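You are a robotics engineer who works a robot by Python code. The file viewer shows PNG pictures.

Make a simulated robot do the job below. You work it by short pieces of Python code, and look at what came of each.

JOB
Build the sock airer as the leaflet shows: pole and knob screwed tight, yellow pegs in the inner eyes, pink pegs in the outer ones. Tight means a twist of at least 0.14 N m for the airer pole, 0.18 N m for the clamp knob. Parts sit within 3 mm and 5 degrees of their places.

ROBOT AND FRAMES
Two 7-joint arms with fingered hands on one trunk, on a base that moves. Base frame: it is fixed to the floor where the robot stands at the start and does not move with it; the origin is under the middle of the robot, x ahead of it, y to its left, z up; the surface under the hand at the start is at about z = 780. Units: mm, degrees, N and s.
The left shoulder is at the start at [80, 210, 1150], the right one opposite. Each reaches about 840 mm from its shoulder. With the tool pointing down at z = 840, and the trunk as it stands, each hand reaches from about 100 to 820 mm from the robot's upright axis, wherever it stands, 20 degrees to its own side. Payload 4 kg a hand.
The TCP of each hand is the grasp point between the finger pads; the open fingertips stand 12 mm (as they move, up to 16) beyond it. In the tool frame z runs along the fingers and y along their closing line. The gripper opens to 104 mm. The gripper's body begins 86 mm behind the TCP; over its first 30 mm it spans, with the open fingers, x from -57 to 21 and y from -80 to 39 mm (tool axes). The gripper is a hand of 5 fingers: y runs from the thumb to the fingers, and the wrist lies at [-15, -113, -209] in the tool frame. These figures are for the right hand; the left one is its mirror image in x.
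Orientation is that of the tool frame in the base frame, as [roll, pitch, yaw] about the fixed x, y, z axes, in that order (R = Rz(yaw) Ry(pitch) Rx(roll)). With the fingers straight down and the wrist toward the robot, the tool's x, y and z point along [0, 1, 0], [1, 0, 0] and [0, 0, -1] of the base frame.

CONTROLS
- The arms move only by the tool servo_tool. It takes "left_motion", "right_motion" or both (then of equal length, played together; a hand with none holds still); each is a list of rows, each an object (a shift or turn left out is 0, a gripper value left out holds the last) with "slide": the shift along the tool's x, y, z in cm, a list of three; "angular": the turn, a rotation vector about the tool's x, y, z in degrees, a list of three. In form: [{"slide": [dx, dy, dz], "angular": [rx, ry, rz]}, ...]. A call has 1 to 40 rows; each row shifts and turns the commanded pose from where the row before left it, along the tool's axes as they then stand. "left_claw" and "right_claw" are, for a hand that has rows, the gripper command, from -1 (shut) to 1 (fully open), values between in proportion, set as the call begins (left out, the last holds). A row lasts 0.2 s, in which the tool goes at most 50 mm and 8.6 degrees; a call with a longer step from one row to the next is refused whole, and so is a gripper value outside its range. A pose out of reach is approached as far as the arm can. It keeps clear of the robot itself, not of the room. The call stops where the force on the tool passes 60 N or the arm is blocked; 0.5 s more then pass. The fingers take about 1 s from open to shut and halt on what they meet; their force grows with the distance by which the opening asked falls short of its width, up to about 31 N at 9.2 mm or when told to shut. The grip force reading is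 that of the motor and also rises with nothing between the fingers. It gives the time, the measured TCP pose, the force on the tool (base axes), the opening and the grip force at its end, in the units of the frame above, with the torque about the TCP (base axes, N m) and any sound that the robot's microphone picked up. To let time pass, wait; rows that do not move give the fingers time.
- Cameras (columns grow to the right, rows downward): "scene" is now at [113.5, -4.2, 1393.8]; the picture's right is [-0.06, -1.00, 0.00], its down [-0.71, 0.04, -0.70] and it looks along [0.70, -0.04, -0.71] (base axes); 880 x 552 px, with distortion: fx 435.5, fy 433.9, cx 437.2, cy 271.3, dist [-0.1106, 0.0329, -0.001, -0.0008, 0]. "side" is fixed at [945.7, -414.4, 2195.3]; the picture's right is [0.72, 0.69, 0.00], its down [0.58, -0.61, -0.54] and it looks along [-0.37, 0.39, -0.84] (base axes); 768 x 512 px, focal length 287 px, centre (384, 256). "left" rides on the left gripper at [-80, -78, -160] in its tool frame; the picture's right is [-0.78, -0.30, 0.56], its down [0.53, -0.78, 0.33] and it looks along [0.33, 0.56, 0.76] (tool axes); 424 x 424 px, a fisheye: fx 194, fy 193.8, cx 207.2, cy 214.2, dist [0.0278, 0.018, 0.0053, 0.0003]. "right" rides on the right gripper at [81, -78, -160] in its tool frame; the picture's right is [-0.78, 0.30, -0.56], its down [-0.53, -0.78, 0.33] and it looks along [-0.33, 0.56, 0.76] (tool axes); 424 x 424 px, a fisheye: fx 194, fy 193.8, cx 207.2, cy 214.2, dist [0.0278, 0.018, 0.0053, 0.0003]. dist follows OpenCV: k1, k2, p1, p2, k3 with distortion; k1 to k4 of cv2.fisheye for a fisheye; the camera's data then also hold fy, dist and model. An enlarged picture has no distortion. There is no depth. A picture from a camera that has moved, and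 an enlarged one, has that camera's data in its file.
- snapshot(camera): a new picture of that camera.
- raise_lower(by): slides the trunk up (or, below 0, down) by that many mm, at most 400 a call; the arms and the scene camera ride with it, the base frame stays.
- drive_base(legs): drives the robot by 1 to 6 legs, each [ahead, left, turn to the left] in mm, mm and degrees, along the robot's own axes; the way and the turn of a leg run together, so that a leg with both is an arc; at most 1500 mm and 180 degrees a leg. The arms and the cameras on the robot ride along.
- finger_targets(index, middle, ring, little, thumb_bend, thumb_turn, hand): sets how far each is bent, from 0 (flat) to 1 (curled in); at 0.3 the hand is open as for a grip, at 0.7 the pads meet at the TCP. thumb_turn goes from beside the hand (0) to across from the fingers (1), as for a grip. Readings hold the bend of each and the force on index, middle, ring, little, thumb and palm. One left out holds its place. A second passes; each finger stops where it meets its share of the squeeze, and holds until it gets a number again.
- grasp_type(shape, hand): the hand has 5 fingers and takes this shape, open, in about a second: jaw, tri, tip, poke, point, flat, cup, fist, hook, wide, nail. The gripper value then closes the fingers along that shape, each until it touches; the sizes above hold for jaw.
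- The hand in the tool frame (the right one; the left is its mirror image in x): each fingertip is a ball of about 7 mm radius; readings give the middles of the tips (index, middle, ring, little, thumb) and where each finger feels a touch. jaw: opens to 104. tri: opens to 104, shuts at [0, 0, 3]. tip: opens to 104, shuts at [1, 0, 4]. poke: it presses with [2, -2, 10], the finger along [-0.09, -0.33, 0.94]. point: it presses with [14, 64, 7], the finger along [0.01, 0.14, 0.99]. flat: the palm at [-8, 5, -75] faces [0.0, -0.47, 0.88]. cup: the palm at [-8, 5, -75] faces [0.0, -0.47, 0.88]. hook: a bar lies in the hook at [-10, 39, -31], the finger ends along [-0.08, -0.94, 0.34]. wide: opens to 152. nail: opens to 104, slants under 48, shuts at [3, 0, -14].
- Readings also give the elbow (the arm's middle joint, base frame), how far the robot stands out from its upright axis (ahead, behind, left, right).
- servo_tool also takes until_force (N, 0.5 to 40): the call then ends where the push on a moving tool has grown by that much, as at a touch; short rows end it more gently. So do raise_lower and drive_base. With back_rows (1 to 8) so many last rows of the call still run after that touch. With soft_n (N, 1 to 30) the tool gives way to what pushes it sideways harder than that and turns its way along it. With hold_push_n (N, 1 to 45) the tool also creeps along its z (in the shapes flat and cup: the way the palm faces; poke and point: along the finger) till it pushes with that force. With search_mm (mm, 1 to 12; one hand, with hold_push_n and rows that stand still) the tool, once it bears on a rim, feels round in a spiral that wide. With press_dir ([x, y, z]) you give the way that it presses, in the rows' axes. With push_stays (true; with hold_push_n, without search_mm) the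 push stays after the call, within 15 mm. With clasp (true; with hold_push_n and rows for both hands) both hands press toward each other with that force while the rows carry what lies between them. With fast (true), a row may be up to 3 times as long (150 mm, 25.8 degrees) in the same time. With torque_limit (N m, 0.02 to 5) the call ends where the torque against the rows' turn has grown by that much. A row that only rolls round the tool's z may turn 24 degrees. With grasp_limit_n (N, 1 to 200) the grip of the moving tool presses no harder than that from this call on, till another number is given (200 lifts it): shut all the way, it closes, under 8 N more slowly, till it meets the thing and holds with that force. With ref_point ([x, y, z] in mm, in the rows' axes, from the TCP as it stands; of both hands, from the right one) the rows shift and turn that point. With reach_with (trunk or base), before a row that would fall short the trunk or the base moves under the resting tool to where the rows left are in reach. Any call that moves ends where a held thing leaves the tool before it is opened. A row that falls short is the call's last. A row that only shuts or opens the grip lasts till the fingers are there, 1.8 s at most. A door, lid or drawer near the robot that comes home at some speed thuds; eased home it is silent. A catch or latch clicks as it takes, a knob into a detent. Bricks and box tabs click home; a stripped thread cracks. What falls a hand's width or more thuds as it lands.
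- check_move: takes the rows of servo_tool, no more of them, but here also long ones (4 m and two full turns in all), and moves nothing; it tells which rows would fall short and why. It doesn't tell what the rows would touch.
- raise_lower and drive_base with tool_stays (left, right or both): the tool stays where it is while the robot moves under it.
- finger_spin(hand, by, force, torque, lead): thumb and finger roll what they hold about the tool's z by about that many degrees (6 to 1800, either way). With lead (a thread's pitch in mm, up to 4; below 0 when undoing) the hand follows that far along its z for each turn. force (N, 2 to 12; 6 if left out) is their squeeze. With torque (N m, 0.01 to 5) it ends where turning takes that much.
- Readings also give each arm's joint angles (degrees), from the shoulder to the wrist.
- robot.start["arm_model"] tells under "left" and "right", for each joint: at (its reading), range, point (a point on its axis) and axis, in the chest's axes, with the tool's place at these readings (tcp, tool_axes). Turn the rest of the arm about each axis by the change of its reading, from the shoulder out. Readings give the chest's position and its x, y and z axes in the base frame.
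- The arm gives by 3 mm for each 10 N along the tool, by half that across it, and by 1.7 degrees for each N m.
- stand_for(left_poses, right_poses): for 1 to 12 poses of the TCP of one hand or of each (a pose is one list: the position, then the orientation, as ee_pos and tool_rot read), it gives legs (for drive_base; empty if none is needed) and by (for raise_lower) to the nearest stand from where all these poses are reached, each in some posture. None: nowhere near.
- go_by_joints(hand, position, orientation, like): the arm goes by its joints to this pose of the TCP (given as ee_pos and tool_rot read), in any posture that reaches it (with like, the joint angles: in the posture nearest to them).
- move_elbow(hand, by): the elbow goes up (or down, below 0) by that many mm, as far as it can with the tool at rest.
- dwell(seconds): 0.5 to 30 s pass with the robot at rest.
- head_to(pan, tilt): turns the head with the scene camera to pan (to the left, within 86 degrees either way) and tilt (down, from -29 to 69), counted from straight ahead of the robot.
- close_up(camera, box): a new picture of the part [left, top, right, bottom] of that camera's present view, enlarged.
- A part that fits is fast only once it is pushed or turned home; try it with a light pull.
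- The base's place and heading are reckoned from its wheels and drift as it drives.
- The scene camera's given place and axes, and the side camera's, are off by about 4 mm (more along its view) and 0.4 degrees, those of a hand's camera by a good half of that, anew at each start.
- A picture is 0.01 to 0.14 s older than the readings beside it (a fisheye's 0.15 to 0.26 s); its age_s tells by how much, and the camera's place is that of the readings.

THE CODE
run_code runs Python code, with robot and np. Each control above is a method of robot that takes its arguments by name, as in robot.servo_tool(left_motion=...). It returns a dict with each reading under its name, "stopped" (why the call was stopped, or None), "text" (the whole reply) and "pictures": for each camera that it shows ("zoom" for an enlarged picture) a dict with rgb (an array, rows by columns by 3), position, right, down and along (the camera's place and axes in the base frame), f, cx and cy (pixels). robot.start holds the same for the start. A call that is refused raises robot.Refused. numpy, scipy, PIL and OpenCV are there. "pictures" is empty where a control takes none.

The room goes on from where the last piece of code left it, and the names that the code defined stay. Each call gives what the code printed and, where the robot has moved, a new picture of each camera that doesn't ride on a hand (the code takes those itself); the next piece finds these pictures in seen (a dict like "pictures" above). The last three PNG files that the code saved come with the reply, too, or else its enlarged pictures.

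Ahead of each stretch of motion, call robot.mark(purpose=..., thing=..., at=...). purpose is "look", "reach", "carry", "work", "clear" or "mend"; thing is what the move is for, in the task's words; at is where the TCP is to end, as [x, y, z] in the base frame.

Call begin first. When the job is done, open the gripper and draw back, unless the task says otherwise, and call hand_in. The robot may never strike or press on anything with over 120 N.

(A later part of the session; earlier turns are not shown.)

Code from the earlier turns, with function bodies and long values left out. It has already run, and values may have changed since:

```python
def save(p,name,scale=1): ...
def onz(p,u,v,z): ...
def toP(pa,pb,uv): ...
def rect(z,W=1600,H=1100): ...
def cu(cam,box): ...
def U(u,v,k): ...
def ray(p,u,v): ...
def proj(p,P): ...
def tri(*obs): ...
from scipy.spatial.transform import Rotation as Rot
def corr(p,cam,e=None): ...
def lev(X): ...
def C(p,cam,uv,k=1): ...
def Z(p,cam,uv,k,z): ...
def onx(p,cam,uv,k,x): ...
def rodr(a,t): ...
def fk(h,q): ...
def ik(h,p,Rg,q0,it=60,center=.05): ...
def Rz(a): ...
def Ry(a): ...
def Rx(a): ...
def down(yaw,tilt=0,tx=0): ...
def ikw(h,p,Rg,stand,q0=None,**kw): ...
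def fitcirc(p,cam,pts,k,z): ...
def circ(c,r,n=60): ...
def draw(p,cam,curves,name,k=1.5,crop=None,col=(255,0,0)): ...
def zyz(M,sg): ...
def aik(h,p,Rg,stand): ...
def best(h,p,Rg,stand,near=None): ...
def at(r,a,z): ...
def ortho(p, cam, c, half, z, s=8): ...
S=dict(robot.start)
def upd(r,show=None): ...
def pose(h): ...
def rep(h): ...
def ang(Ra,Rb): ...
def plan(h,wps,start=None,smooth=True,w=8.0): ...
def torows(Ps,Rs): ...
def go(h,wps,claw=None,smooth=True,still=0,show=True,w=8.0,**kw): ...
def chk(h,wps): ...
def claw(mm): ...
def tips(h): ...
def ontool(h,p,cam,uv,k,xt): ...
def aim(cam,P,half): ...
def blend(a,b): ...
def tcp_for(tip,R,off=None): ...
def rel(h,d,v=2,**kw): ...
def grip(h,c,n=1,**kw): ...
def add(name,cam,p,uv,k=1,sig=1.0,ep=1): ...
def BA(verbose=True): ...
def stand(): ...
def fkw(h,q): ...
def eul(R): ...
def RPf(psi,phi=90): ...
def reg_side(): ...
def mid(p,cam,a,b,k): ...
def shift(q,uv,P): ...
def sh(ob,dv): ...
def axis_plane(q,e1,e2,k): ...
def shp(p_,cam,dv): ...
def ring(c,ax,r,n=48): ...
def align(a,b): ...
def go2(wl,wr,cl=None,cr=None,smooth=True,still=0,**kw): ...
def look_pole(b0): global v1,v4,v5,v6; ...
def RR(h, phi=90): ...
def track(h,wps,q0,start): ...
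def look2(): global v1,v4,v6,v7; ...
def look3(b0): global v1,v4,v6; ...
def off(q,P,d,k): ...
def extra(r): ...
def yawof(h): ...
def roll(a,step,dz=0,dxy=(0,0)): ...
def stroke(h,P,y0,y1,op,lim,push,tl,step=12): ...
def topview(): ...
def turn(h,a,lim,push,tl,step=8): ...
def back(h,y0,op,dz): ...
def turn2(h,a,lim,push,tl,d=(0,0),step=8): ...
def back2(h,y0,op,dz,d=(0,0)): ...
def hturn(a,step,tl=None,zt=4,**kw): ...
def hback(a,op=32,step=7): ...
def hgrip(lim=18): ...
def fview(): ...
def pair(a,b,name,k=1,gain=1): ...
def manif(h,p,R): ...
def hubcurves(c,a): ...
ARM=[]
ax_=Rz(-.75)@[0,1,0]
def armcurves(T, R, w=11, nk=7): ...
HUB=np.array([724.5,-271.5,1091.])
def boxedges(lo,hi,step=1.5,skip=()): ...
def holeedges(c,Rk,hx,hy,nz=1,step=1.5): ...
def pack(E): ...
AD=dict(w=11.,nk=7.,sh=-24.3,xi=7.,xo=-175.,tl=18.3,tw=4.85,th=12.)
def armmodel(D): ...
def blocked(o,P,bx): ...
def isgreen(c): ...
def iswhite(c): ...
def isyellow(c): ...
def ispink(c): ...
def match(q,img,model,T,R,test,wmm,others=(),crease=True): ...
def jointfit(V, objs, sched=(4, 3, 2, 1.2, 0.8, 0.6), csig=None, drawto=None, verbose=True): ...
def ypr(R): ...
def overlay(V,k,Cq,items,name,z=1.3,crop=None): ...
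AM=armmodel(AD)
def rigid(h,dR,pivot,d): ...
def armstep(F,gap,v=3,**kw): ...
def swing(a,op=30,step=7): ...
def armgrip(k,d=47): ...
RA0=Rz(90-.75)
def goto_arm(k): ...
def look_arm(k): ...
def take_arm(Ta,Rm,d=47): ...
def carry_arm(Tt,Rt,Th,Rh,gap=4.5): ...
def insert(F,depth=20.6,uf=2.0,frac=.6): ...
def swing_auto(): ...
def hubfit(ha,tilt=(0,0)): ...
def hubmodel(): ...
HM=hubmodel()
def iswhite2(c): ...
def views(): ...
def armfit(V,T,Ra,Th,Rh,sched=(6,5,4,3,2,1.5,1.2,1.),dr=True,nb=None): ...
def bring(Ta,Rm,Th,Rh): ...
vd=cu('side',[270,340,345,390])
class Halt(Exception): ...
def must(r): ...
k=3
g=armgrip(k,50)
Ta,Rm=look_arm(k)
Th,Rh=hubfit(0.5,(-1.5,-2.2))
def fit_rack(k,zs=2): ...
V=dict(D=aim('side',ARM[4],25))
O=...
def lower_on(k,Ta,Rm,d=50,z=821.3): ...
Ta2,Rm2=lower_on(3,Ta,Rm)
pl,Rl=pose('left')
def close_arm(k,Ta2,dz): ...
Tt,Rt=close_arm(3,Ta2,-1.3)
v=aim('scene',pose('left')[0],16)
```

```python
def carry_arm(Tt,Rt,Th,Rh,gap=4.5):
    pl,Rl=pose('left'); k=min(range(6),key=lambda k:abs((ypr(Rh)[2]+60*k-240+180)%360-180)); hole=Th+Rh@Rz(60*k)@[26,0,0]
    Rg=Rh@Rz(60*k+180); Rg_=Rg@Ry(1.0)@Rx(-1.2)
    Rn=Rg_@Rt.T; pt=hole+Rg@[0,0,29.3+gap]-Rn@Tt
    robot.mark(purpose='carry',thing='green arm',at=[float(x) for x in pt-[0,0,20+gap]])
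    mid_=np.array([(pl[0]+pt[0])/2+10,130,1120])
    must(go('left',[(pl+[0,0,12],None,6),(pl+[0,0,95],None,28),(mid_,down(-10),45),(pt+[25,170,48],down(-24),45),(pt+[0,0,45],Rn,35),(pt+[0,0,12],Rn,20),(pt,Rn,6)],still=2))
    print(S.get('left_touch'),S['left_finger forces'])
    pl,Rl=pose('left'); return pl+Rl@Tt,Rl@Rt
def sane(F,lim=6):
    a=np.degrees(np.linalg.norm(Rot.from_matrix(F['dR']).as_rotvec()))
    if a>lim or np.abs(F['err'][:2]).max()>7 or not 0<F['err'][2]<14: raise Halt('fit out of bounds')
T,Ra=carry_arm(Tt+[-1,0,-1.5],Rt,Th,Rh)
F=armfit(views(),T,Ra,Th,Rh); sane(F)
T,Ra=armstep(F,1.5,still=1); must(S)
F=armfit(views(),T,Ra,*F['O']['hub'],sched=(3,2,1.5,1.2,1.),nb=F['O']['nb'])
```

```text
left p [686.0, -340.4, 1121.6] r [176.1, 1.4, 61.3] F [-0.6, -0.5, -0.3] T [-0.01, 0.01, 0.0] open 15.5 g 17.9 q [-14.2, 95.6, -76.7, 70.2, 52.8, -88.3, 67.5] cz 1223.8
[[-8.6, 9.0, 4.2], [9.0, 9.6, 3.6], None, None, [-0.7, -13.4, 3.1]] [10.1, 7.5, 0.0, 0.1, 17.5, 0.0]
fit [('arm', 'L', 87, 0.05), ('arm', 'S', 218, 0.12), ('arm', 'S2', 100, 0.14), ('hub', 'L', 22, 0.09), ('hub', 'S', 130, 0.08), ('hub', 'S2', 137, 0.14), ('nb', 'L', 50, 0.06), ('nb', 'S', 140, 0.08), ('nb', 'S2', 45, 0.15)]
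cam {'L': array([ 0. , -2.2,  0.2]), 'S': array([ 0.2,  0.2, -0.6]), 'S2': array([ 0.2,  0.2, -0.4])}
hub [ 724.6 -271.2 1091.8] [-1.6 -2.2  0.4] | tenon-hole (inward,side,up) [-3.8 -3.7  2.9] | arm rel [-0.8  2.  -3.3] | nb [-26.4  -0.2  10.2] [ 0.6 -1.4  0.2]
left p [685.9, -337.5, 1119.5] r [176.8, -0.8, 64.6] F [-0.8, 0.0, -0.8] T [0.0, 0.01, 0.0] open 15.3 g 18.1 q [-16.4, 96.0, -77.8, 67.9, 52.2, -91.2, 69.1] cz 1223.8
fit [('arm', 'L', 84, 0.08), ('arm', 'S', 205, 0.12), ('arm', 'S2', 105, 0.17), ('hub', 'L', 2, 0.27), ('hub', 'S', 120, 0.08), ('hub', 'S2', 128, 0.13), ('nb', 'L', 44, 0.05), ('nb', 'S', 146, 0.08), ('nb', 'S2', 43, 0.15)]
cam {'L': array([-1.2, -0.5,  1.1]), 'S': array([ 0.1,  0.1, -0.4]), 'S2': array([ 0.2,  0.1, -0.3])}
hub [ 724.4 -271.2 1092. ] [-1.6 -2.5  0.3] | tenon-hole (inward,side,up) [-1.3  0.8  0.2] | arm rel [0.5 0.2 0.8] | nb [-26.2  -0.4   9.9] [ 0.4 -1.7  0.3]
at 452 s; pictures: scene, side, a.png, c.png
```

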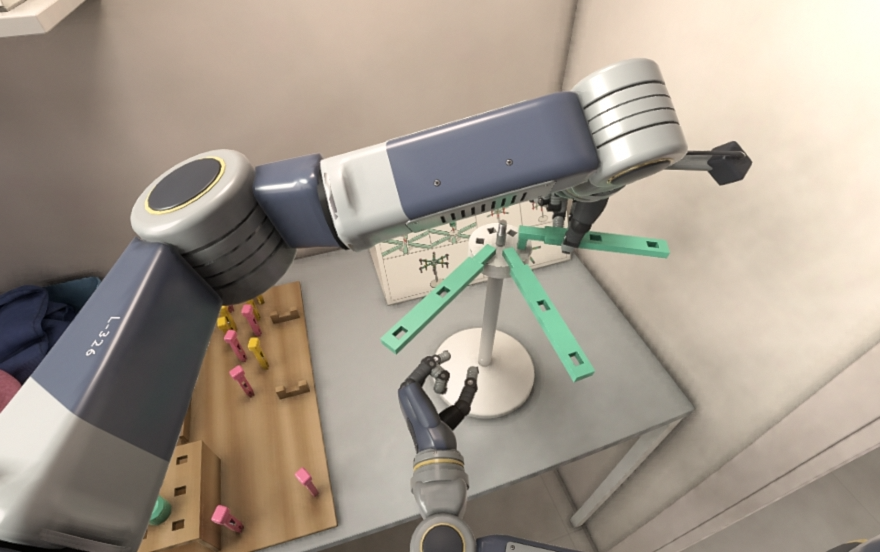

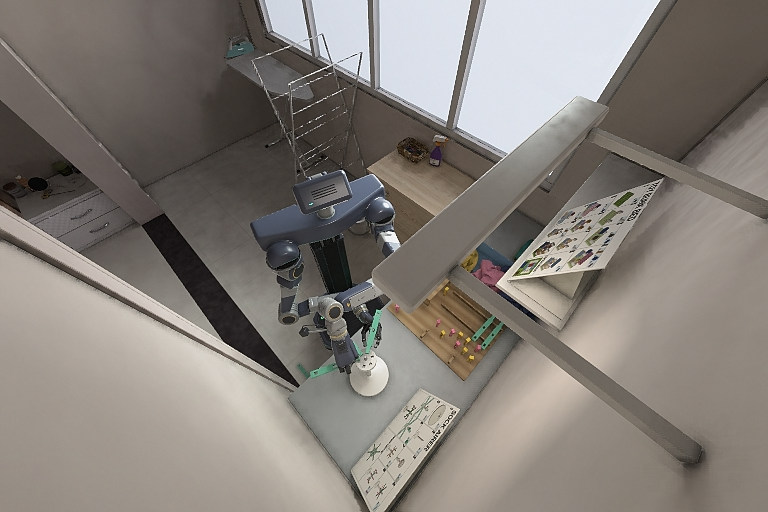

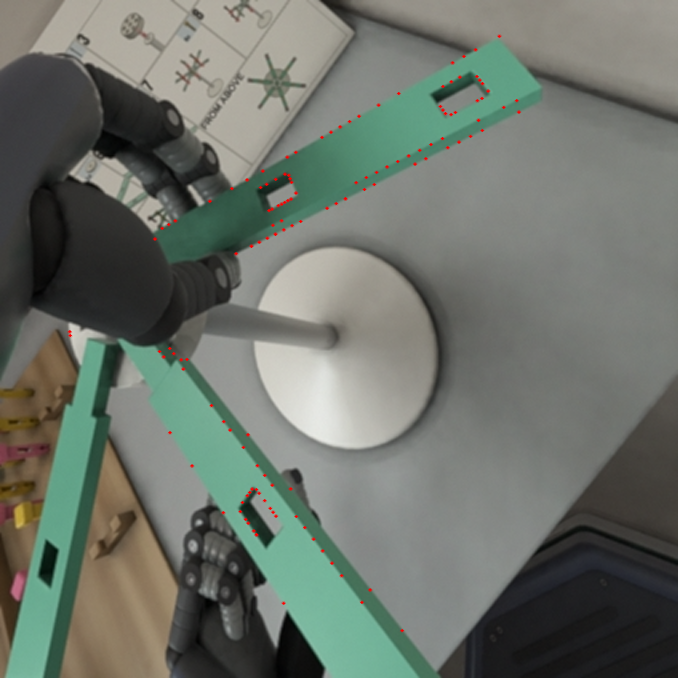

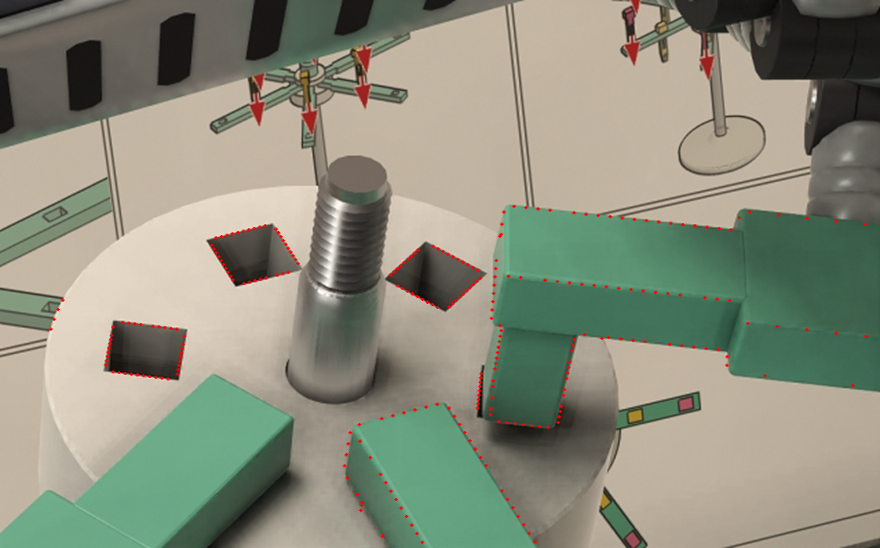

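```python
V=views(); F=armfit(V,*F['O']['arm'],*F['O']['hub'],sched=(4,3,2,1.5,1.5,1.5),nb=F['O']['nb'],dr=False)
it=[(AM,*F['O']['arm']),(HM,*F['O']['hub']),(AM,*F['O']['nb'])]
overlay(V,'S2',F['Cq'],it,'c.png',3.5,(1500,900,2400,1650)); overlay(V,'L',F['Cq'],it,'a.png',2.4)
```

```text
fit [('arm', 'L', 111, 0.09), ('arm', 'S', 225, 0.14), ('arm', 'S2', 118, 0.17), ('hub', 'L', 9, 0.13), ('hub', 'S', 130, 0.09), ('hub', 'S2', 133, 0.15), ('nb', 'L', 80, 0.08), ('nb', 'S', 170, 0.12), ('nb', 'S2', 46, 0.17)]
cam {'L': array([-1.3, -0.4,  1.2]), 'S': array([ 0.2, -0. , -0.6]), 'S2': array([ 0.2,  0.1, -0.4])}
hub [ 724.  -271.1 1092.4] [-1.5 -2.4  0.4] | tenon-hole (inward,side,up) [-1.3  0.3 -0.2] | arm rel [0.3 0.4 0.6] | nb [-25.9  -0.5   9.7] [ 0.5 -1.4  0.4]
at 452 s; pictures: c.png, a.png
```

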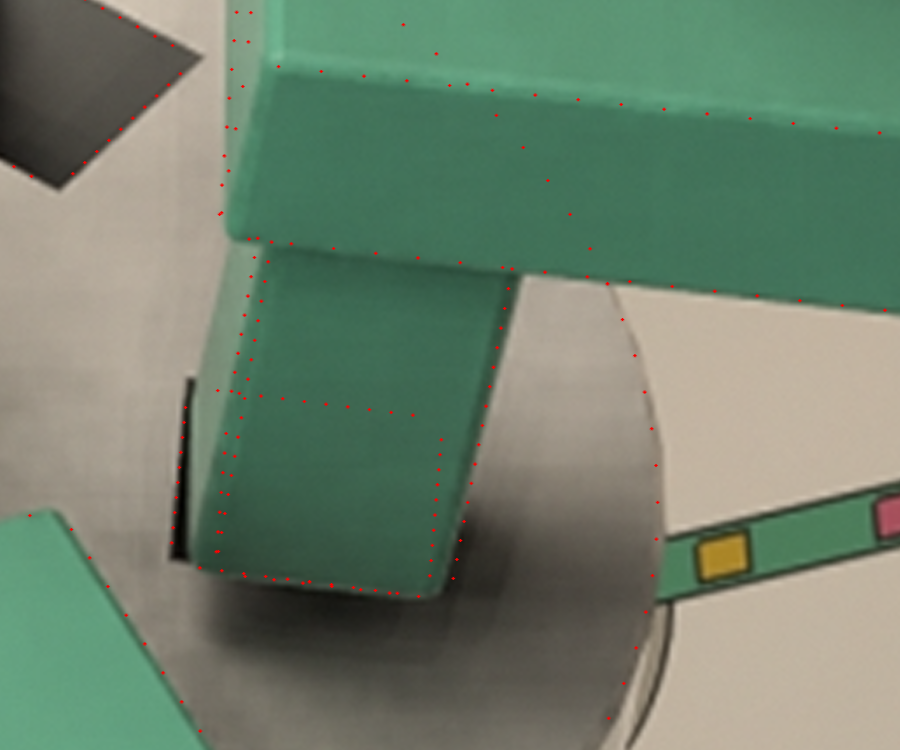

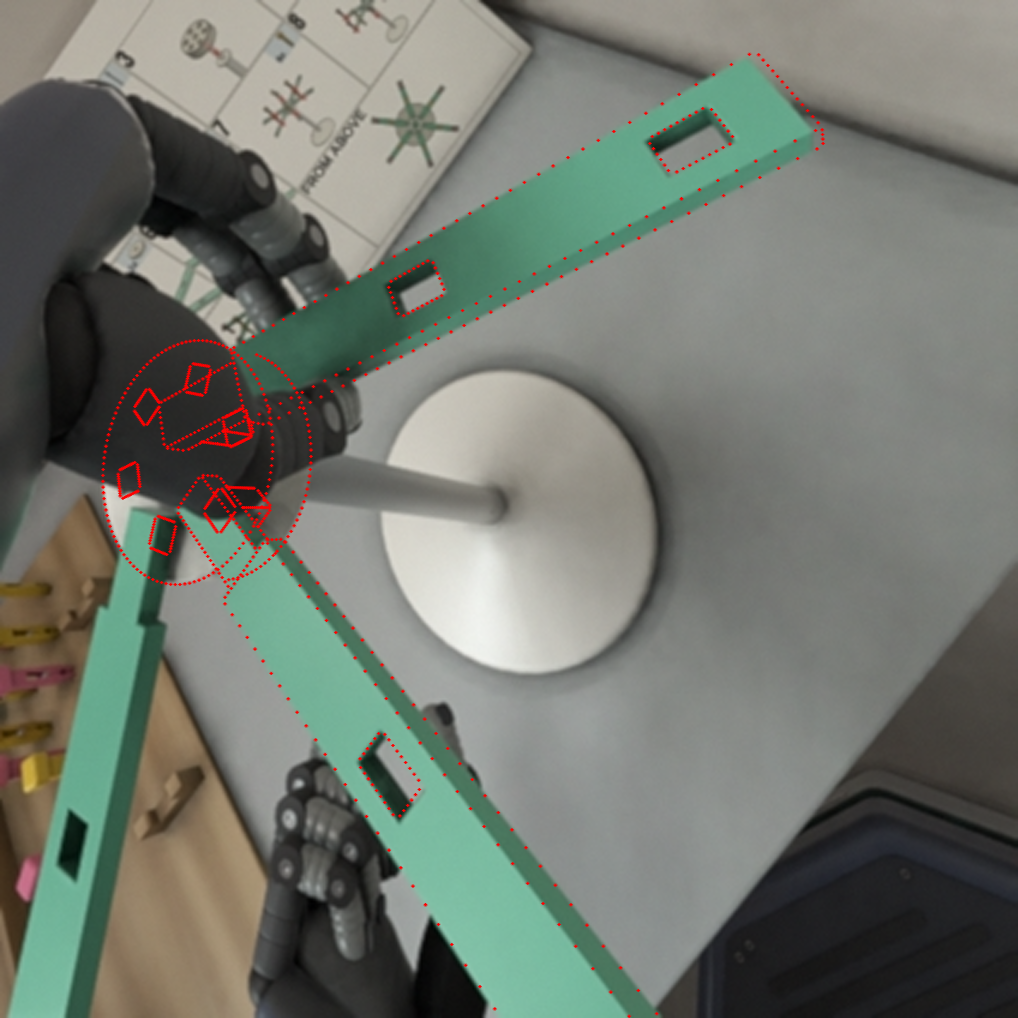

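```python
def feed(F,err,dR,depth=21.5,uf=2.5,z0=1.0):
    Rg=F['Rg']; u=Rg[:,2]; d=Rg@[-err[0],-err[1],z0-err[2]]
    p1,R1=rigid('left',dR,F['tb'],d); p0=pose('left')[0]
    r=go('left',[(p1,R1,1.0),(p1,R1,1.0),(p1-u*(z0+3),None,1.0),(p1-u*(z0+depth-3),None,2.8),(p1-u*(z0+depth),None,1.2)],w=1.,smooth=False,until_force=uf)
    print('sank',(p0-pose('left')[0]).round(1),S.get('left_touch')); return r
feed(F,np.array([-1.0,.9,.3]),F['Rg']@Ry(.6)@Rz(-.4)@F['Rg'].T)
v=aim('scene',HUB+[0,-15,15],30); save(v,'b.png',1.0)
```

```text
left p [688.1, -337.0, 1098.7] r [176.8, -0.5, 64.0] F [-0.9, 0.1, 2.2] T [0.13, -0.05, 0.02] open 15.2 g 17.9 q [-15.4, 93.5, -78.4, 69.2, 50.6, -89.5, 69.7] cz 1223.8
sank [-2.2 -0.5 20.8] [[-8.8, 10.9, 3.4], [8.9, 9.3, 3.0], None, None, [-1.5, -11.4, 3.7]]
at 455 s; pictures: scene, side, b.png
```

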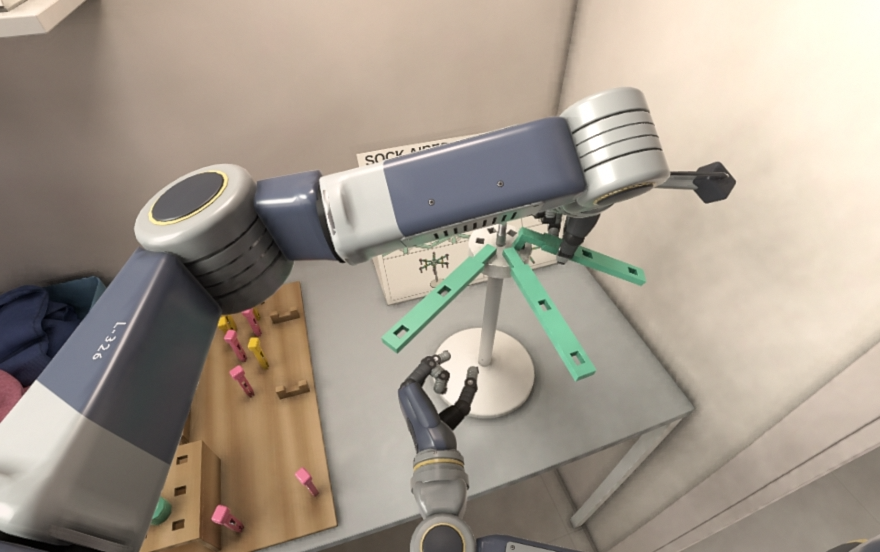

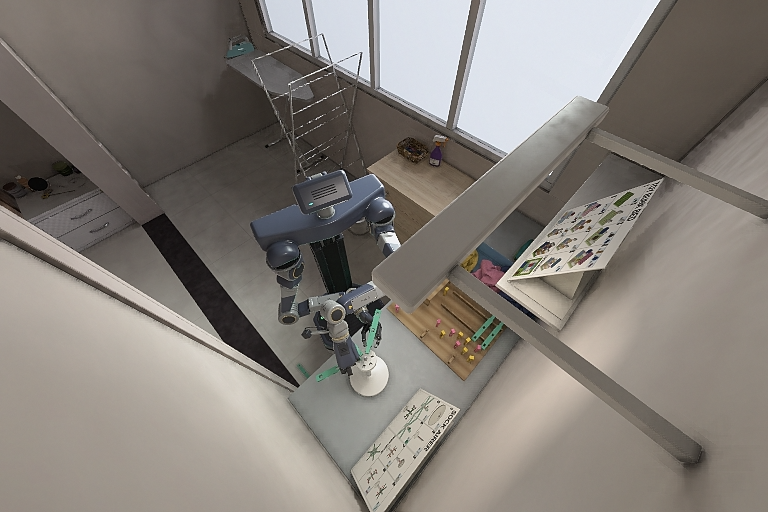

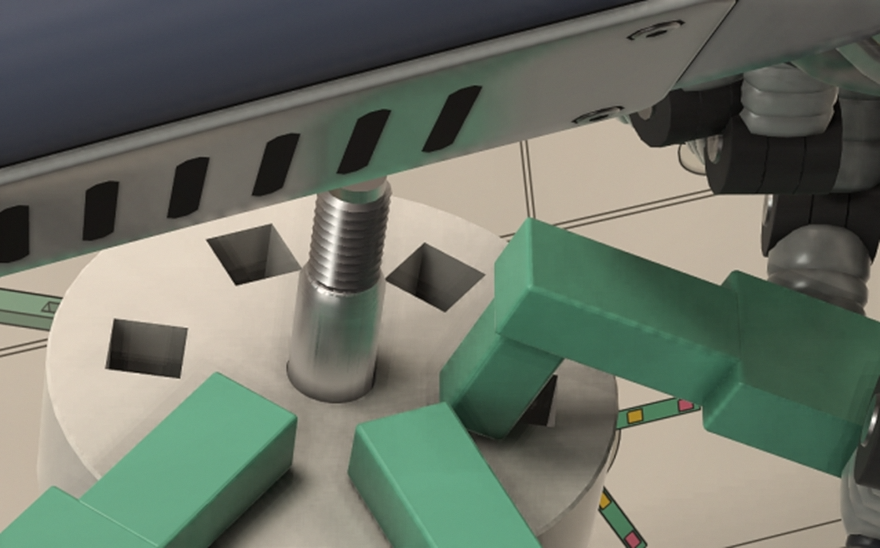

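```python
pl,Rl=pose('left'); V=views()
T0=pl+Rl@(np.array([0,-1,3.5])+Ry(20)@np.array([52,0,-5.5])); R0=Rl@Ry(20)@np.diag([1,-1,-1])
objs=dict(arm=dict(model=AM,T=T0,R=R0,test=isgreen,sig=[4,4,3,5,5,5]),hub=dict(model=HM,T=F['O']['hub'][0],R=F['O']['hub'][1],test=iswhite2,sig=[2,2,.5,1,1,3],crease=False),nb=dict(model=AM,T=F['O']['nb'][0],R=F['O']['nb'][1],test=isgreen,sig=[.7,.7,.7,2,2,3]))
O,Cq,cov=jointfit(V,objs,sched=(10,8,6,5,4,3,2,1.5,1.5))
it=[(AM,*O['arm'])]
overlay(V,'S',Cq,it,'c.png',1.4); overlay(V,'L',Cq,it,'a.png',2.)
Ta,Rm=O['arm']; print((Rl.T@(Ta-pl)).round(1),ypr(Rl.T@Rm@np.diag([1,-1,-1])))
for t in np.array(S['left_fingertips'])[[0,1,4]]: print('ball in arm frame',(Rm.T@(pl+Rl@t-Ta)).round(1))
save(aim('right',pl,45),'b.png',1.8)
```

```text
fit [('arm', 'L', 103, 0.1), ('arm', 'S', 275, 0.12), ('arm', 'S2', 154, 0.2), ('hub', 'L', 24, 0.1), ('hub', 'S', 123, 0.09), ('hub', 'S2', 128, 0.15), ('nb', 'L', 86, 0.1), ('nb', 'S', 173, 0.11), ('nb', 'S2', 46, 0.22)]
cam {'L': array([-0.8, -0.6,  1.9]), 'S': array([ 0.5, -0.1, -0.7]), 'S2': array([ 0.4,  0.1, -0.4])}
[ 45.6  -3.2 -22.3] [-0.5 20.2 -1.5]
ball in arm frame [-60.4 -15.8  -6.1]
ball in arm frame [-43.5 -15.9 -11.8]
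ball in arm frame [-52.2  15.3  -7.1]
at 455 s; pictures: c.png, a.png, b.png
```

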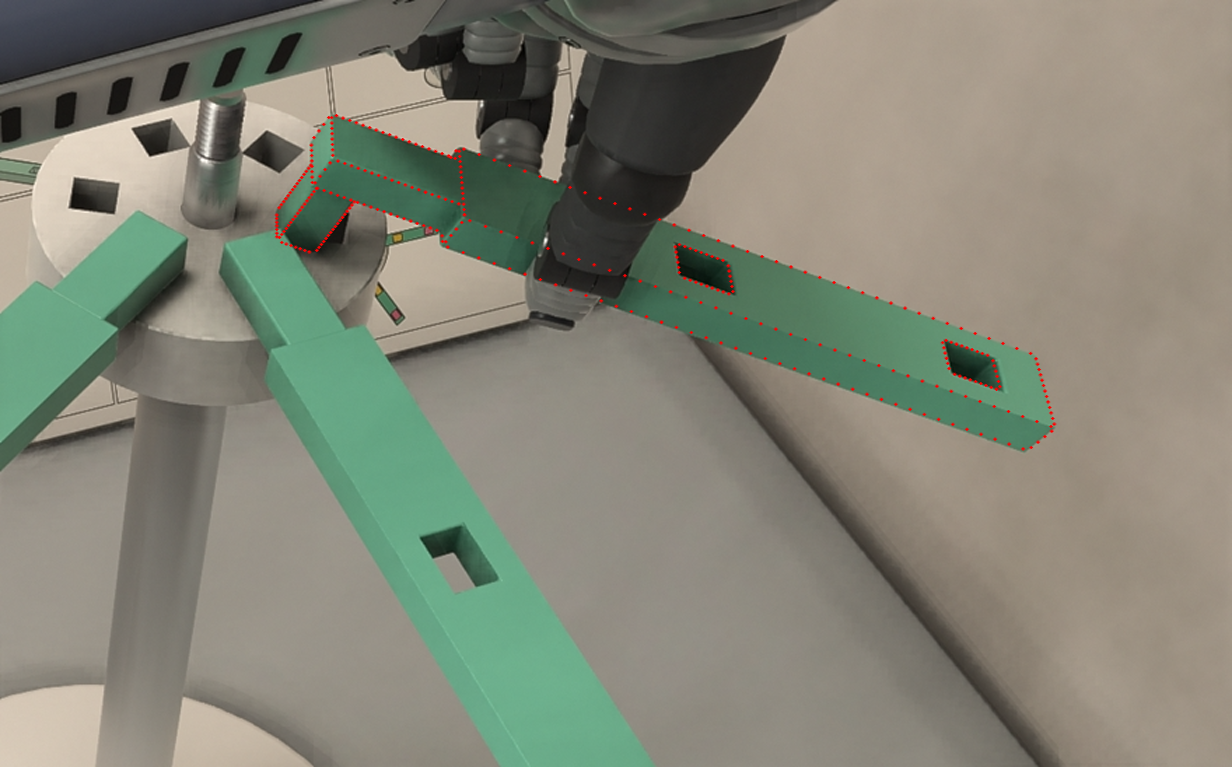

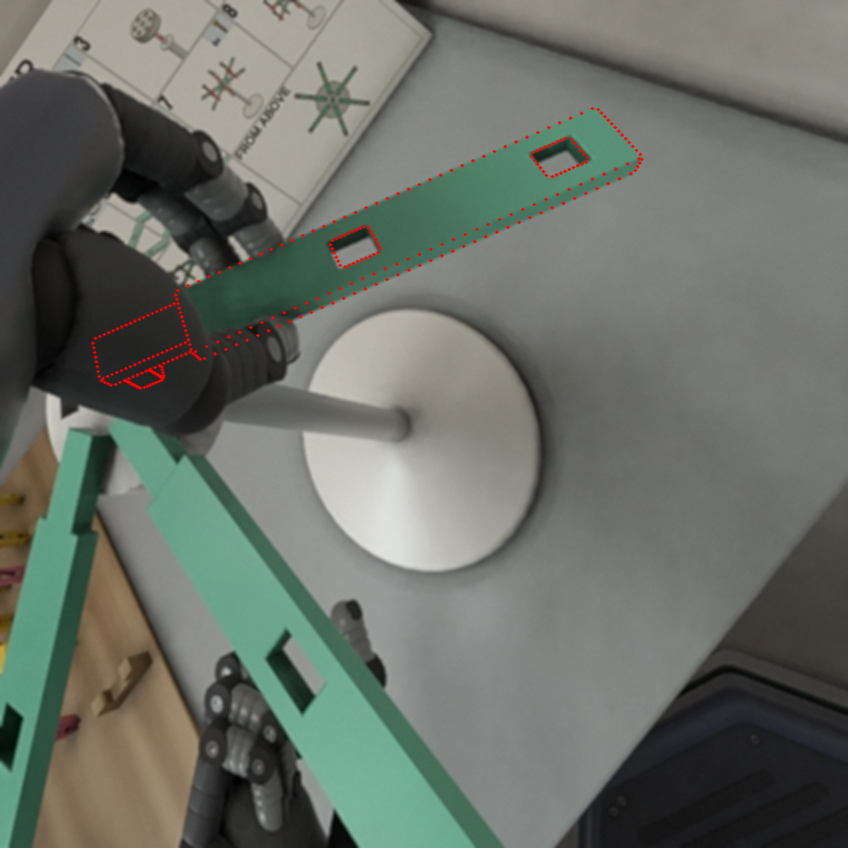

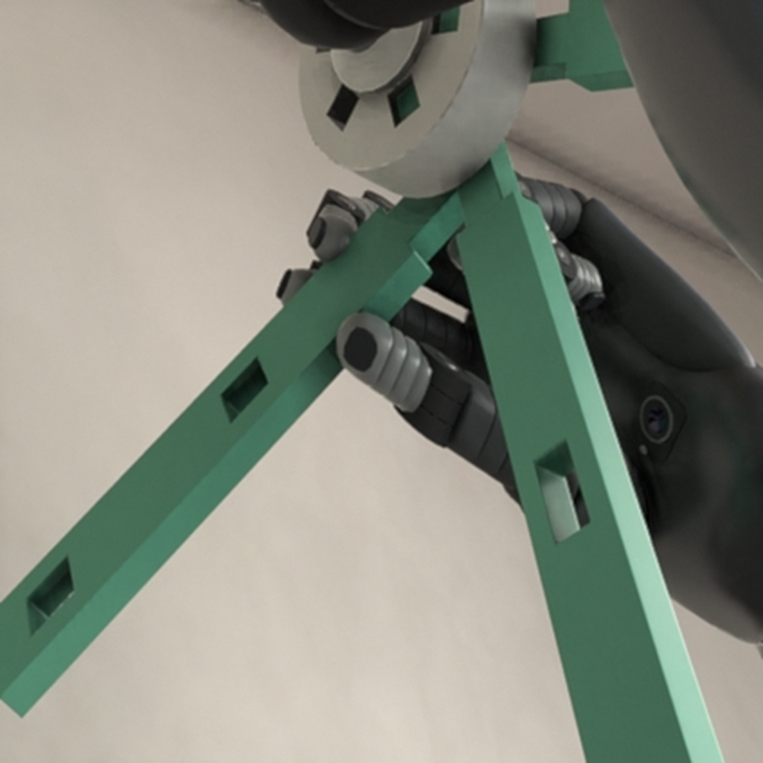

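```python
pl,Rl=pose('left'); Rv=down(-26); xt=Rv[:,0]; yt=Rv[:,1]
pA=np.array([724.5,-271.5,0])+xt*76+yt*1.5
robot.mark(purpose='mend',thing='green arm',at=[float(pA[0]),float(pA[1]),1133.])
must(go('left',[(pl+[0,0,15],None,8),(np.array([pl[0],pl[1],1160]),Rv,22),(pA-xt*40+[0,0,1172],Rv,30),(pA+[0,0,1168],Rv,15)],still=1))
print(S['left_touch'],S['left_finger forces'])
pl,Rl=pose('left')
save(aim('scene',pl-xt*45-[0,0,25],60),'b.png',1.2); save(aim('left',pl-xt*55-[0,0,25],80),'a.png',1.6); save(aim('right',pl-xt*55-[0,0,25],50),'c.png',1.6)
```

```text
left p [761.2, -204.5, 1166.3] r [-179.9, 0.3, 64.0] F [0.3, 0.0, 0.4] T [-0.02, 0.02, 0.0] open 15.1 g 18.1 q [8.8, 97.5, -67.4, 80.9, 61.6, -93.9, 55.6] cz 1225.8
[[-9.1, 8.1, 3.9], [8.1, 10.1, 3.7], None, None, [-0.5, -11.6, 2.9]] [10.2, 7.2, 0.1, 0.1, 17.3, 0.0]
at 458 s; pictures: scene, side, b.png, a.png, c.png
```

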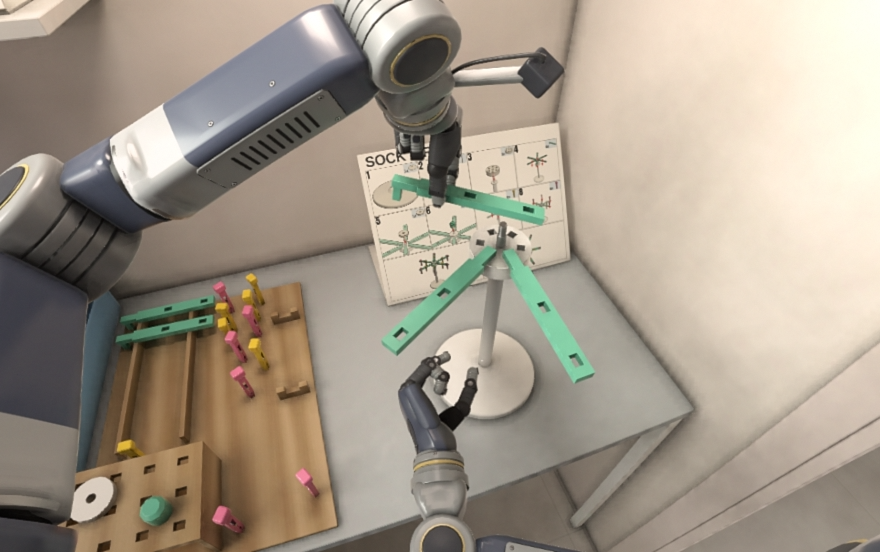

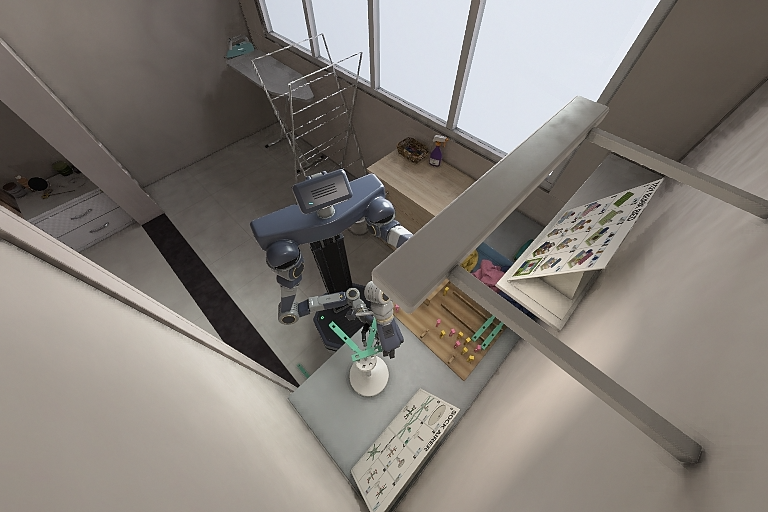

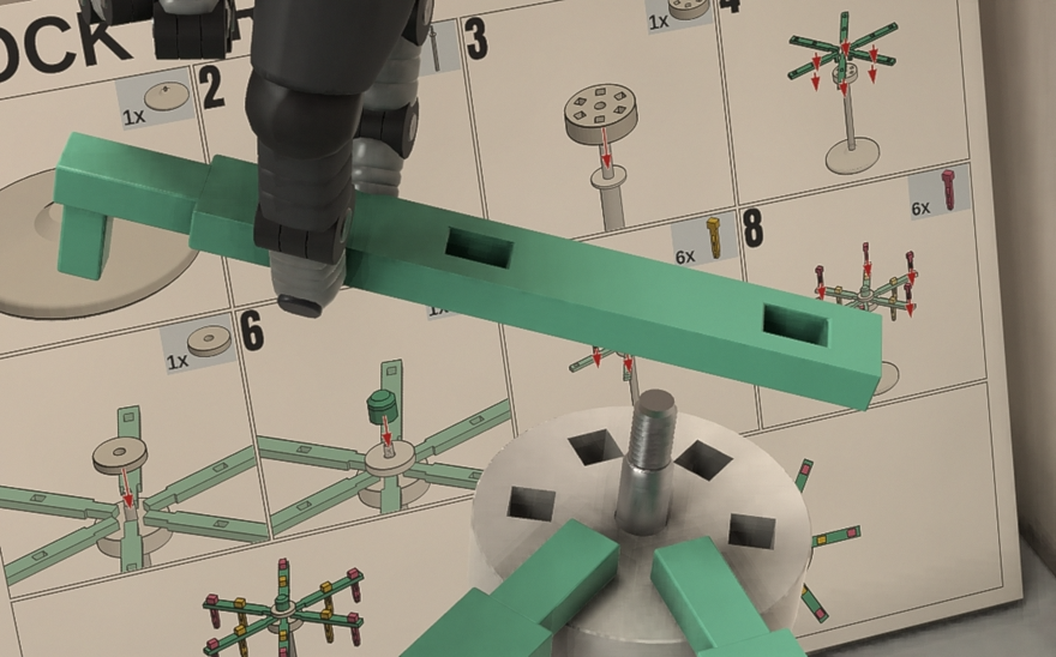

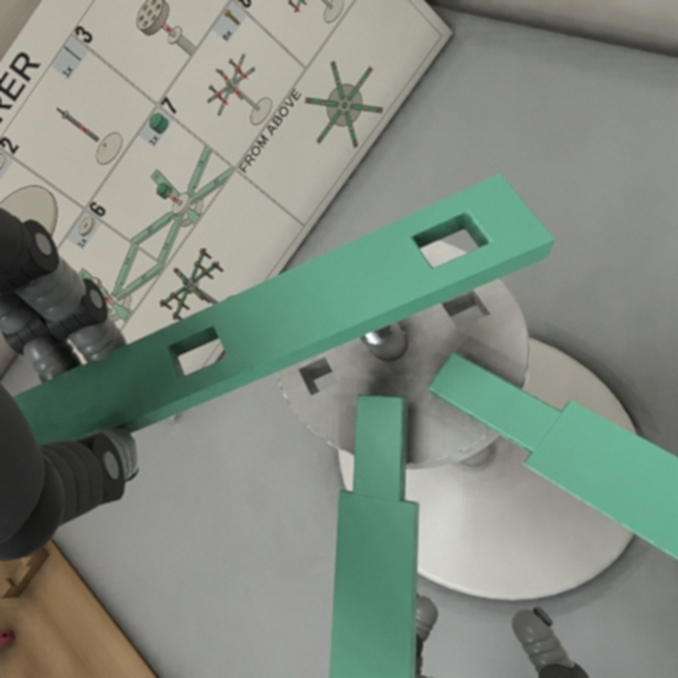

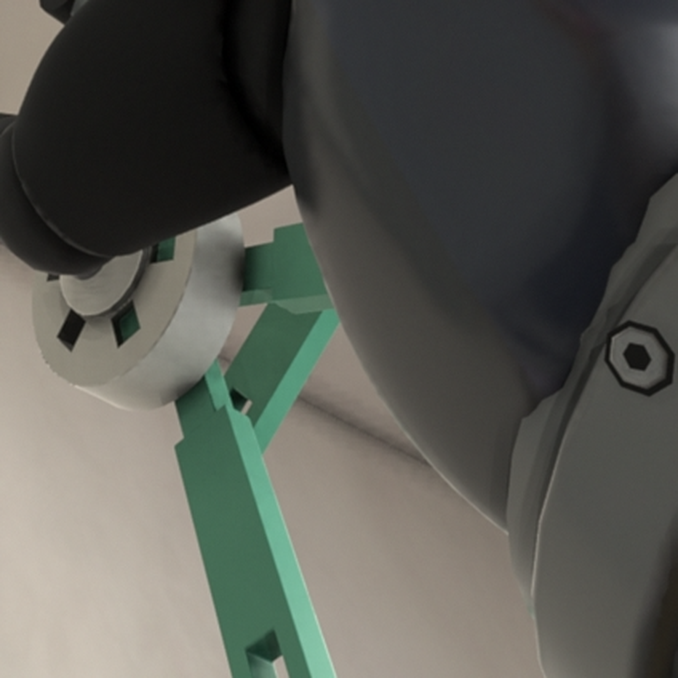

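```python
AD.update(xo=-174.4,tw=4.8)
def armmodel(D):
    bx=[((D['xo'],-D['w'],-D['th']),(D['sh'],D['w'],0)),((D['sh'],-D['nk'],-D['th']),(D['xi'],D['nk'],0)),((-D['tw'],-D['tw'],-D['th']-D['tl']),(D['tw'],D['tw'],-D['th']))]
    E=boxedges(*bx[0])+boxedges(*bx[1],skip=[(0,0)])+boxedges(*bx[2],step=1.,skip=[(2,1)])
    for d in (85,155): E+=holeedges((-d,0,0),np.eye(3),6.9,5.2)+holeedges((-d,0,-D['th']),np.eye(3),6.9,5.2,nz=-1)
    return pack(E),bx
AM=armmodel(AD)
def hubmodel():
    E=[]
    for k in range(6): E+=holeedges(Rz(60*k)@[26,0,0],Rz(60*k),5.12,5.12,step=1.)+holeedges(Rz(60*k)@[26,0,-22],Rz(60*k),5.12,5.12,nz=-1,step=1.)
    for a in np.arange(0,360,3.):
        n=Rz(a)@[1,0,0]; E.append((n*39.8-[0,0,21.8],Rz(a)@[0,1,0],n,np.array([0,0,-1.]),0)); E.append((n*39.8-[0,0,.2],Rz(a)@[0,1,0],n,np.array([0,0,1.]),0))
    return pack(E),[]
HM=hubmodel()
FL=np.diag([1.,-1,-1])
pics=[]
for i in range(8):
    pl,Rl=pose('left'); a=aim('left',pl-xt*45-[0,0,10],90); b=aim('scene',pl-xt*35-[0,0,15],62); r=upd(robot.dwell(seconds=.5)); pics.append((r['t'],dict(L=a,S=b)))
T0=pl+Rl@(np.array([0,-1,3.5])+Ry(10)@np.array([52,0,-5.5])); R0=Rl@Ry(10)@FL
for t,V in pics:
    O,Cq,cov=jointfit(V,dict(arm=dict(model=AM,T=T0,R=R0,test=isgreen,sig=[4,4,3,5,5,5])),sched=(12,9,6,4,3,2,1.5,1.5) if t==pics[0][0] else (4,3,2,1.5,1.5),verbose=False)
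    T0,R0=O['arm']; print(t,(Rl.T@(T0-pl)).round(1),ypr(Rl.T@R0@FL),T0.round(1))
overlay(V,'S',Cq,[(AM,*O['arm'])],'c.png',1.3)
```

```text
458.9 [ 50.1  -0.3 -13. ] [-0.1  9.3  3. ] [ 782.9 -159.4 1179. ]
459.4 [ 49.4  -1.9 -13.6] [-0.3  9.9  1.2] [ 781.1 -159.4 1179.5]
459.9 [ 49.4  -2.  -13.7] [-0.4  9.9  1.2] [ 781.  -159.4 1179.6]
460.4 [ 49.4  -2.  -13.6] [-0.4  9.9  1.2] [ 781.  -159.4 1179.6]
461.0 [ 49.4  -2.  -13.7] [-0.4  9.9  1.2] [ 781.  -159.4 1179.6]
461.5 [ 49.4  -2.  -13.6] [-0.4  9.9  1.2] [ 781.  -159.4 1179.5]
462.0 [ 49.3  -2.1 -13.7] [-0.3  9.9  1.2] [ 780.9 -159.3 1179.6]
462.5 [ 49.4  -2.  -13.6] [-0.3  9.9  1.2] [ 781.  -159.4 1179.6]
at 462 s; pictures: scene, side, c.png
```

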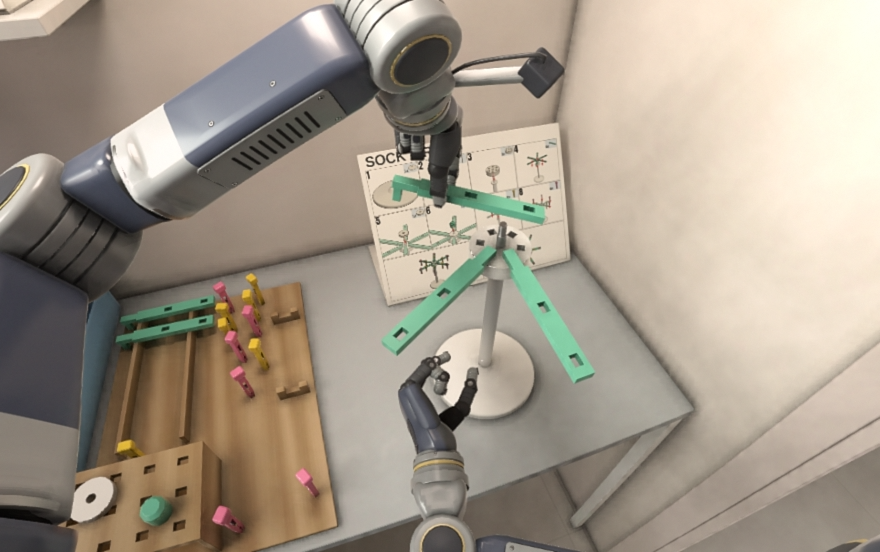

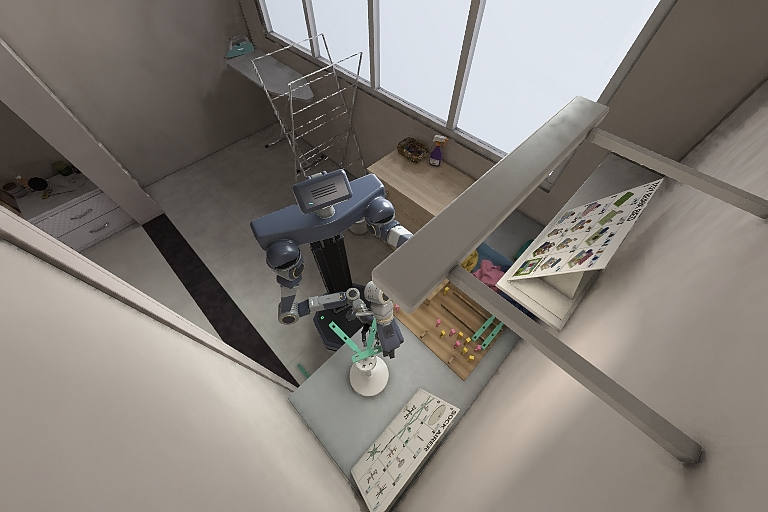

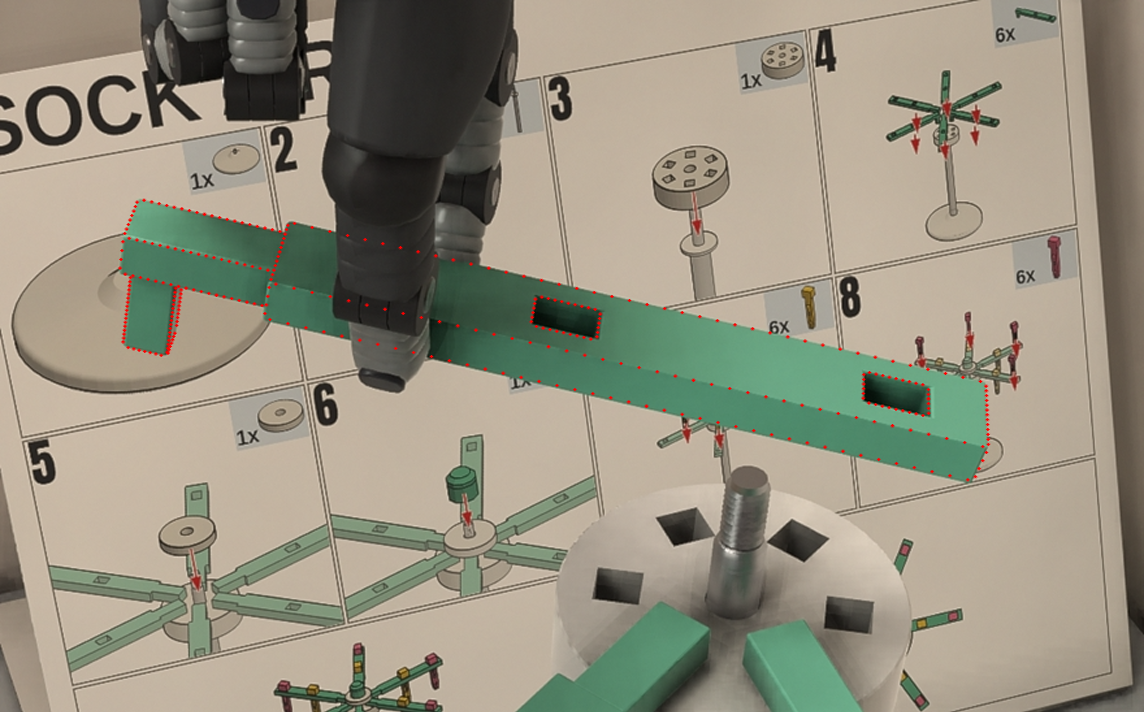

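```python
Tt=Rl.T@(T0-pl); Rt=Rl.T@R0
Th,Rh=hubfit(0.5,(-1.5,-2.2))
def hoverpose(Tt,Rt,Th,Rh,gap,th=240):
    k=min(range(6),key=lambda k:abs((ypr(Rh)[2]+60*k-th+180)%360-180)); hole=Th+Rh@Rz(60*k)@[26,0,0]
    Rg=Rh@Rz(60*k+180); Rn=Rg@Rt.T; return hole+Rg@[0,0,29.3+gap]-Rn@Tt,Rn
pt,Rn=hoverpose(Tt,Rt,Th,Rh,5)
robot.mark(purpose='carry',thing='green arm',at=[float(x) for x in pt-[0,0,25]])
must(go('left',[(np.array([pt[0]+10,pt[1]+17,1166]),Rn,30),(pt+[0,0,15],Rn,20),(pt,Rn,6)],still=2))
def views():
    pl,Rl=pose('left')
    return dict(L=aim('left',pl+Rl@[-20,-25,15],100),S=aim('scene',pl+Rl@[-30,-35,10],72),S2=aim('scene',HUB+[0,-15,15],30),R=aim('right',HUB+[-45,-35,0],48))
def isgreen(c): return (c[...,1]>1.2*c[...,0])&(c[...,1]>1.08*c[...,2])&(c[...,1]>30)
def iswhite2(c): return (c.min(-1)>85)&(c.max(-1)<1.35*c.min(-1))
def armfit(V,T,Ra,Th,Rh,sched=(8,6,5,4,3,3,2,2,1.5,1.5,1.2),dr=True,nb=None,nbth=180):
    k=min(range(6),key=lambda k:abs((ypr(Rh)[2]+60*k-nbth+180)%360-180)); Rn=Rh@Rz(60*k+180)
    if nb is None: nb=(Th+Rh@Rz(60*k)@[26,0,9.8],Rn@Ry(-1.5))
    objs=dict(arm=dict(model=AM,T=T,R=Ra,test=isgreen,sig=[4,4,3,3,3,3]),hub=dict(model=HM,T=Th.copy(),R=Rh,test=iswhite2,sig=[1,1,.5,1,1,3],crease=False),
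              nb=dict(model=AM,T=nb[0],R=nb[1],test=isgreen,sig=[.7,.7,.7,2,2,3]))
    O,Cq,cov=jointfit(V,objs,sched=sched)
    Ta,Rm=O['arm']; Th,Rh=O['hub']; tb=Ta+Rm@[0,0,-29.3]
    k=min(range(6),key=lambda k:np.linalg.norm((Th+Rh@Rz(60*k)@[26,0,0]-tb)[:2])); Rg=Rh@Rz(60*k+180); hole=Th+Rh@Rz(60*k)@[26,0,0]
    err=Rg.T@(tb-hole); dR=Rg@Rm.T
    print('hub',Th.round(1),ypr(Rh),'| tenon-hole (inward,side,up)',err.round(2),'| arm rel',ypr(Rg.T@Rm),'| nb',(Rn.T@(O['nb'][0]-Th)).round(1),ypr(Rn.T@O['nb'][1]))
    if dr:
        it=[(AM,*O['arm']),(HM,*O['hub']),(AM,*O['nb'])]
        overlay(V,'L',Cq,it[::2],'a.png',1.7)
        if 'R' in V: overlay(V,'R',Cq,it,'b.png',1.9)
        u=proj(Cq['S2'],hole)*2.4; overlay(V,'S2',Cq,it[:2],'c.png',2.4,(max(0,int(u[0]-480)),max(0,int(u[1]-480)),int(u[0]+480),int(u[1]+170)))
    return dict(O=O,Cq=Cq,tb=tb,hole=hole,Rg=Rg,dR=dR,err=err)
pl,Rl=pose('left'); V=views(); F=armfit(V,pl+Rl@Tt,Rl@Rt,Th,Rh)
```

```text
fit [('hub', 'S2', 169, 0.09)]
cam {'S2': array([-0. ,  0.1, -0.2])}
hub [ 724.6 -271.7 1091.7] [-1.1 -2.6  1. ]
left p [687.9, -339.0, 1119.9] r [177.6, 9.7, 61.7] F [-0.2, -0.3, -0.3] T [0.0, 0.02, -0.03] open 15.0 g 17.4 q [-9.5, 91.9, -72.3, 74.0, 53.3, -84.6, 69.7] cz 1224.2
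fit [('arm', 'L', 79, 0.08), ('arm', 'S', 236, 0.13), ('arm', 'S2', 112, 0.1), ('arm', 'R', 81, 0.11), ('hub', 'L', 11, 0.14), ('hub', 'S', 127, 0.07), ('hub', 'S2', 135, 0.11), ('hub', 'R', 72, 0.08), ('nb', 'L', 73, 0.07), ('nb', 'S', 157, 0.09), ('nb', 'S2', 50, 0.22), ('nb', 'R', 73, 0.18)]
cam {'L': array([-0.5, -1.8,  1.3]), 'S': array([ 0.5, -0.3, -1. ]), 'S2': array([ 0.1,  0.1, -0.4]), 'R': array([-0.7,  1.6,  4.8])}
hub [ 724.3 -271.4 1092. ] [-0.9 -2.2  0.9] | tenon-hole (inward,side,up) [-0.8 -0.5  3.6] | arm rel [-0.7 -0.1  0.2] | nb [-25.9  -0.    9.7] [ 0.1 -1.3 -0.2]
at 465 s; pictures: scene, side, a.png, b.png, c.png
```

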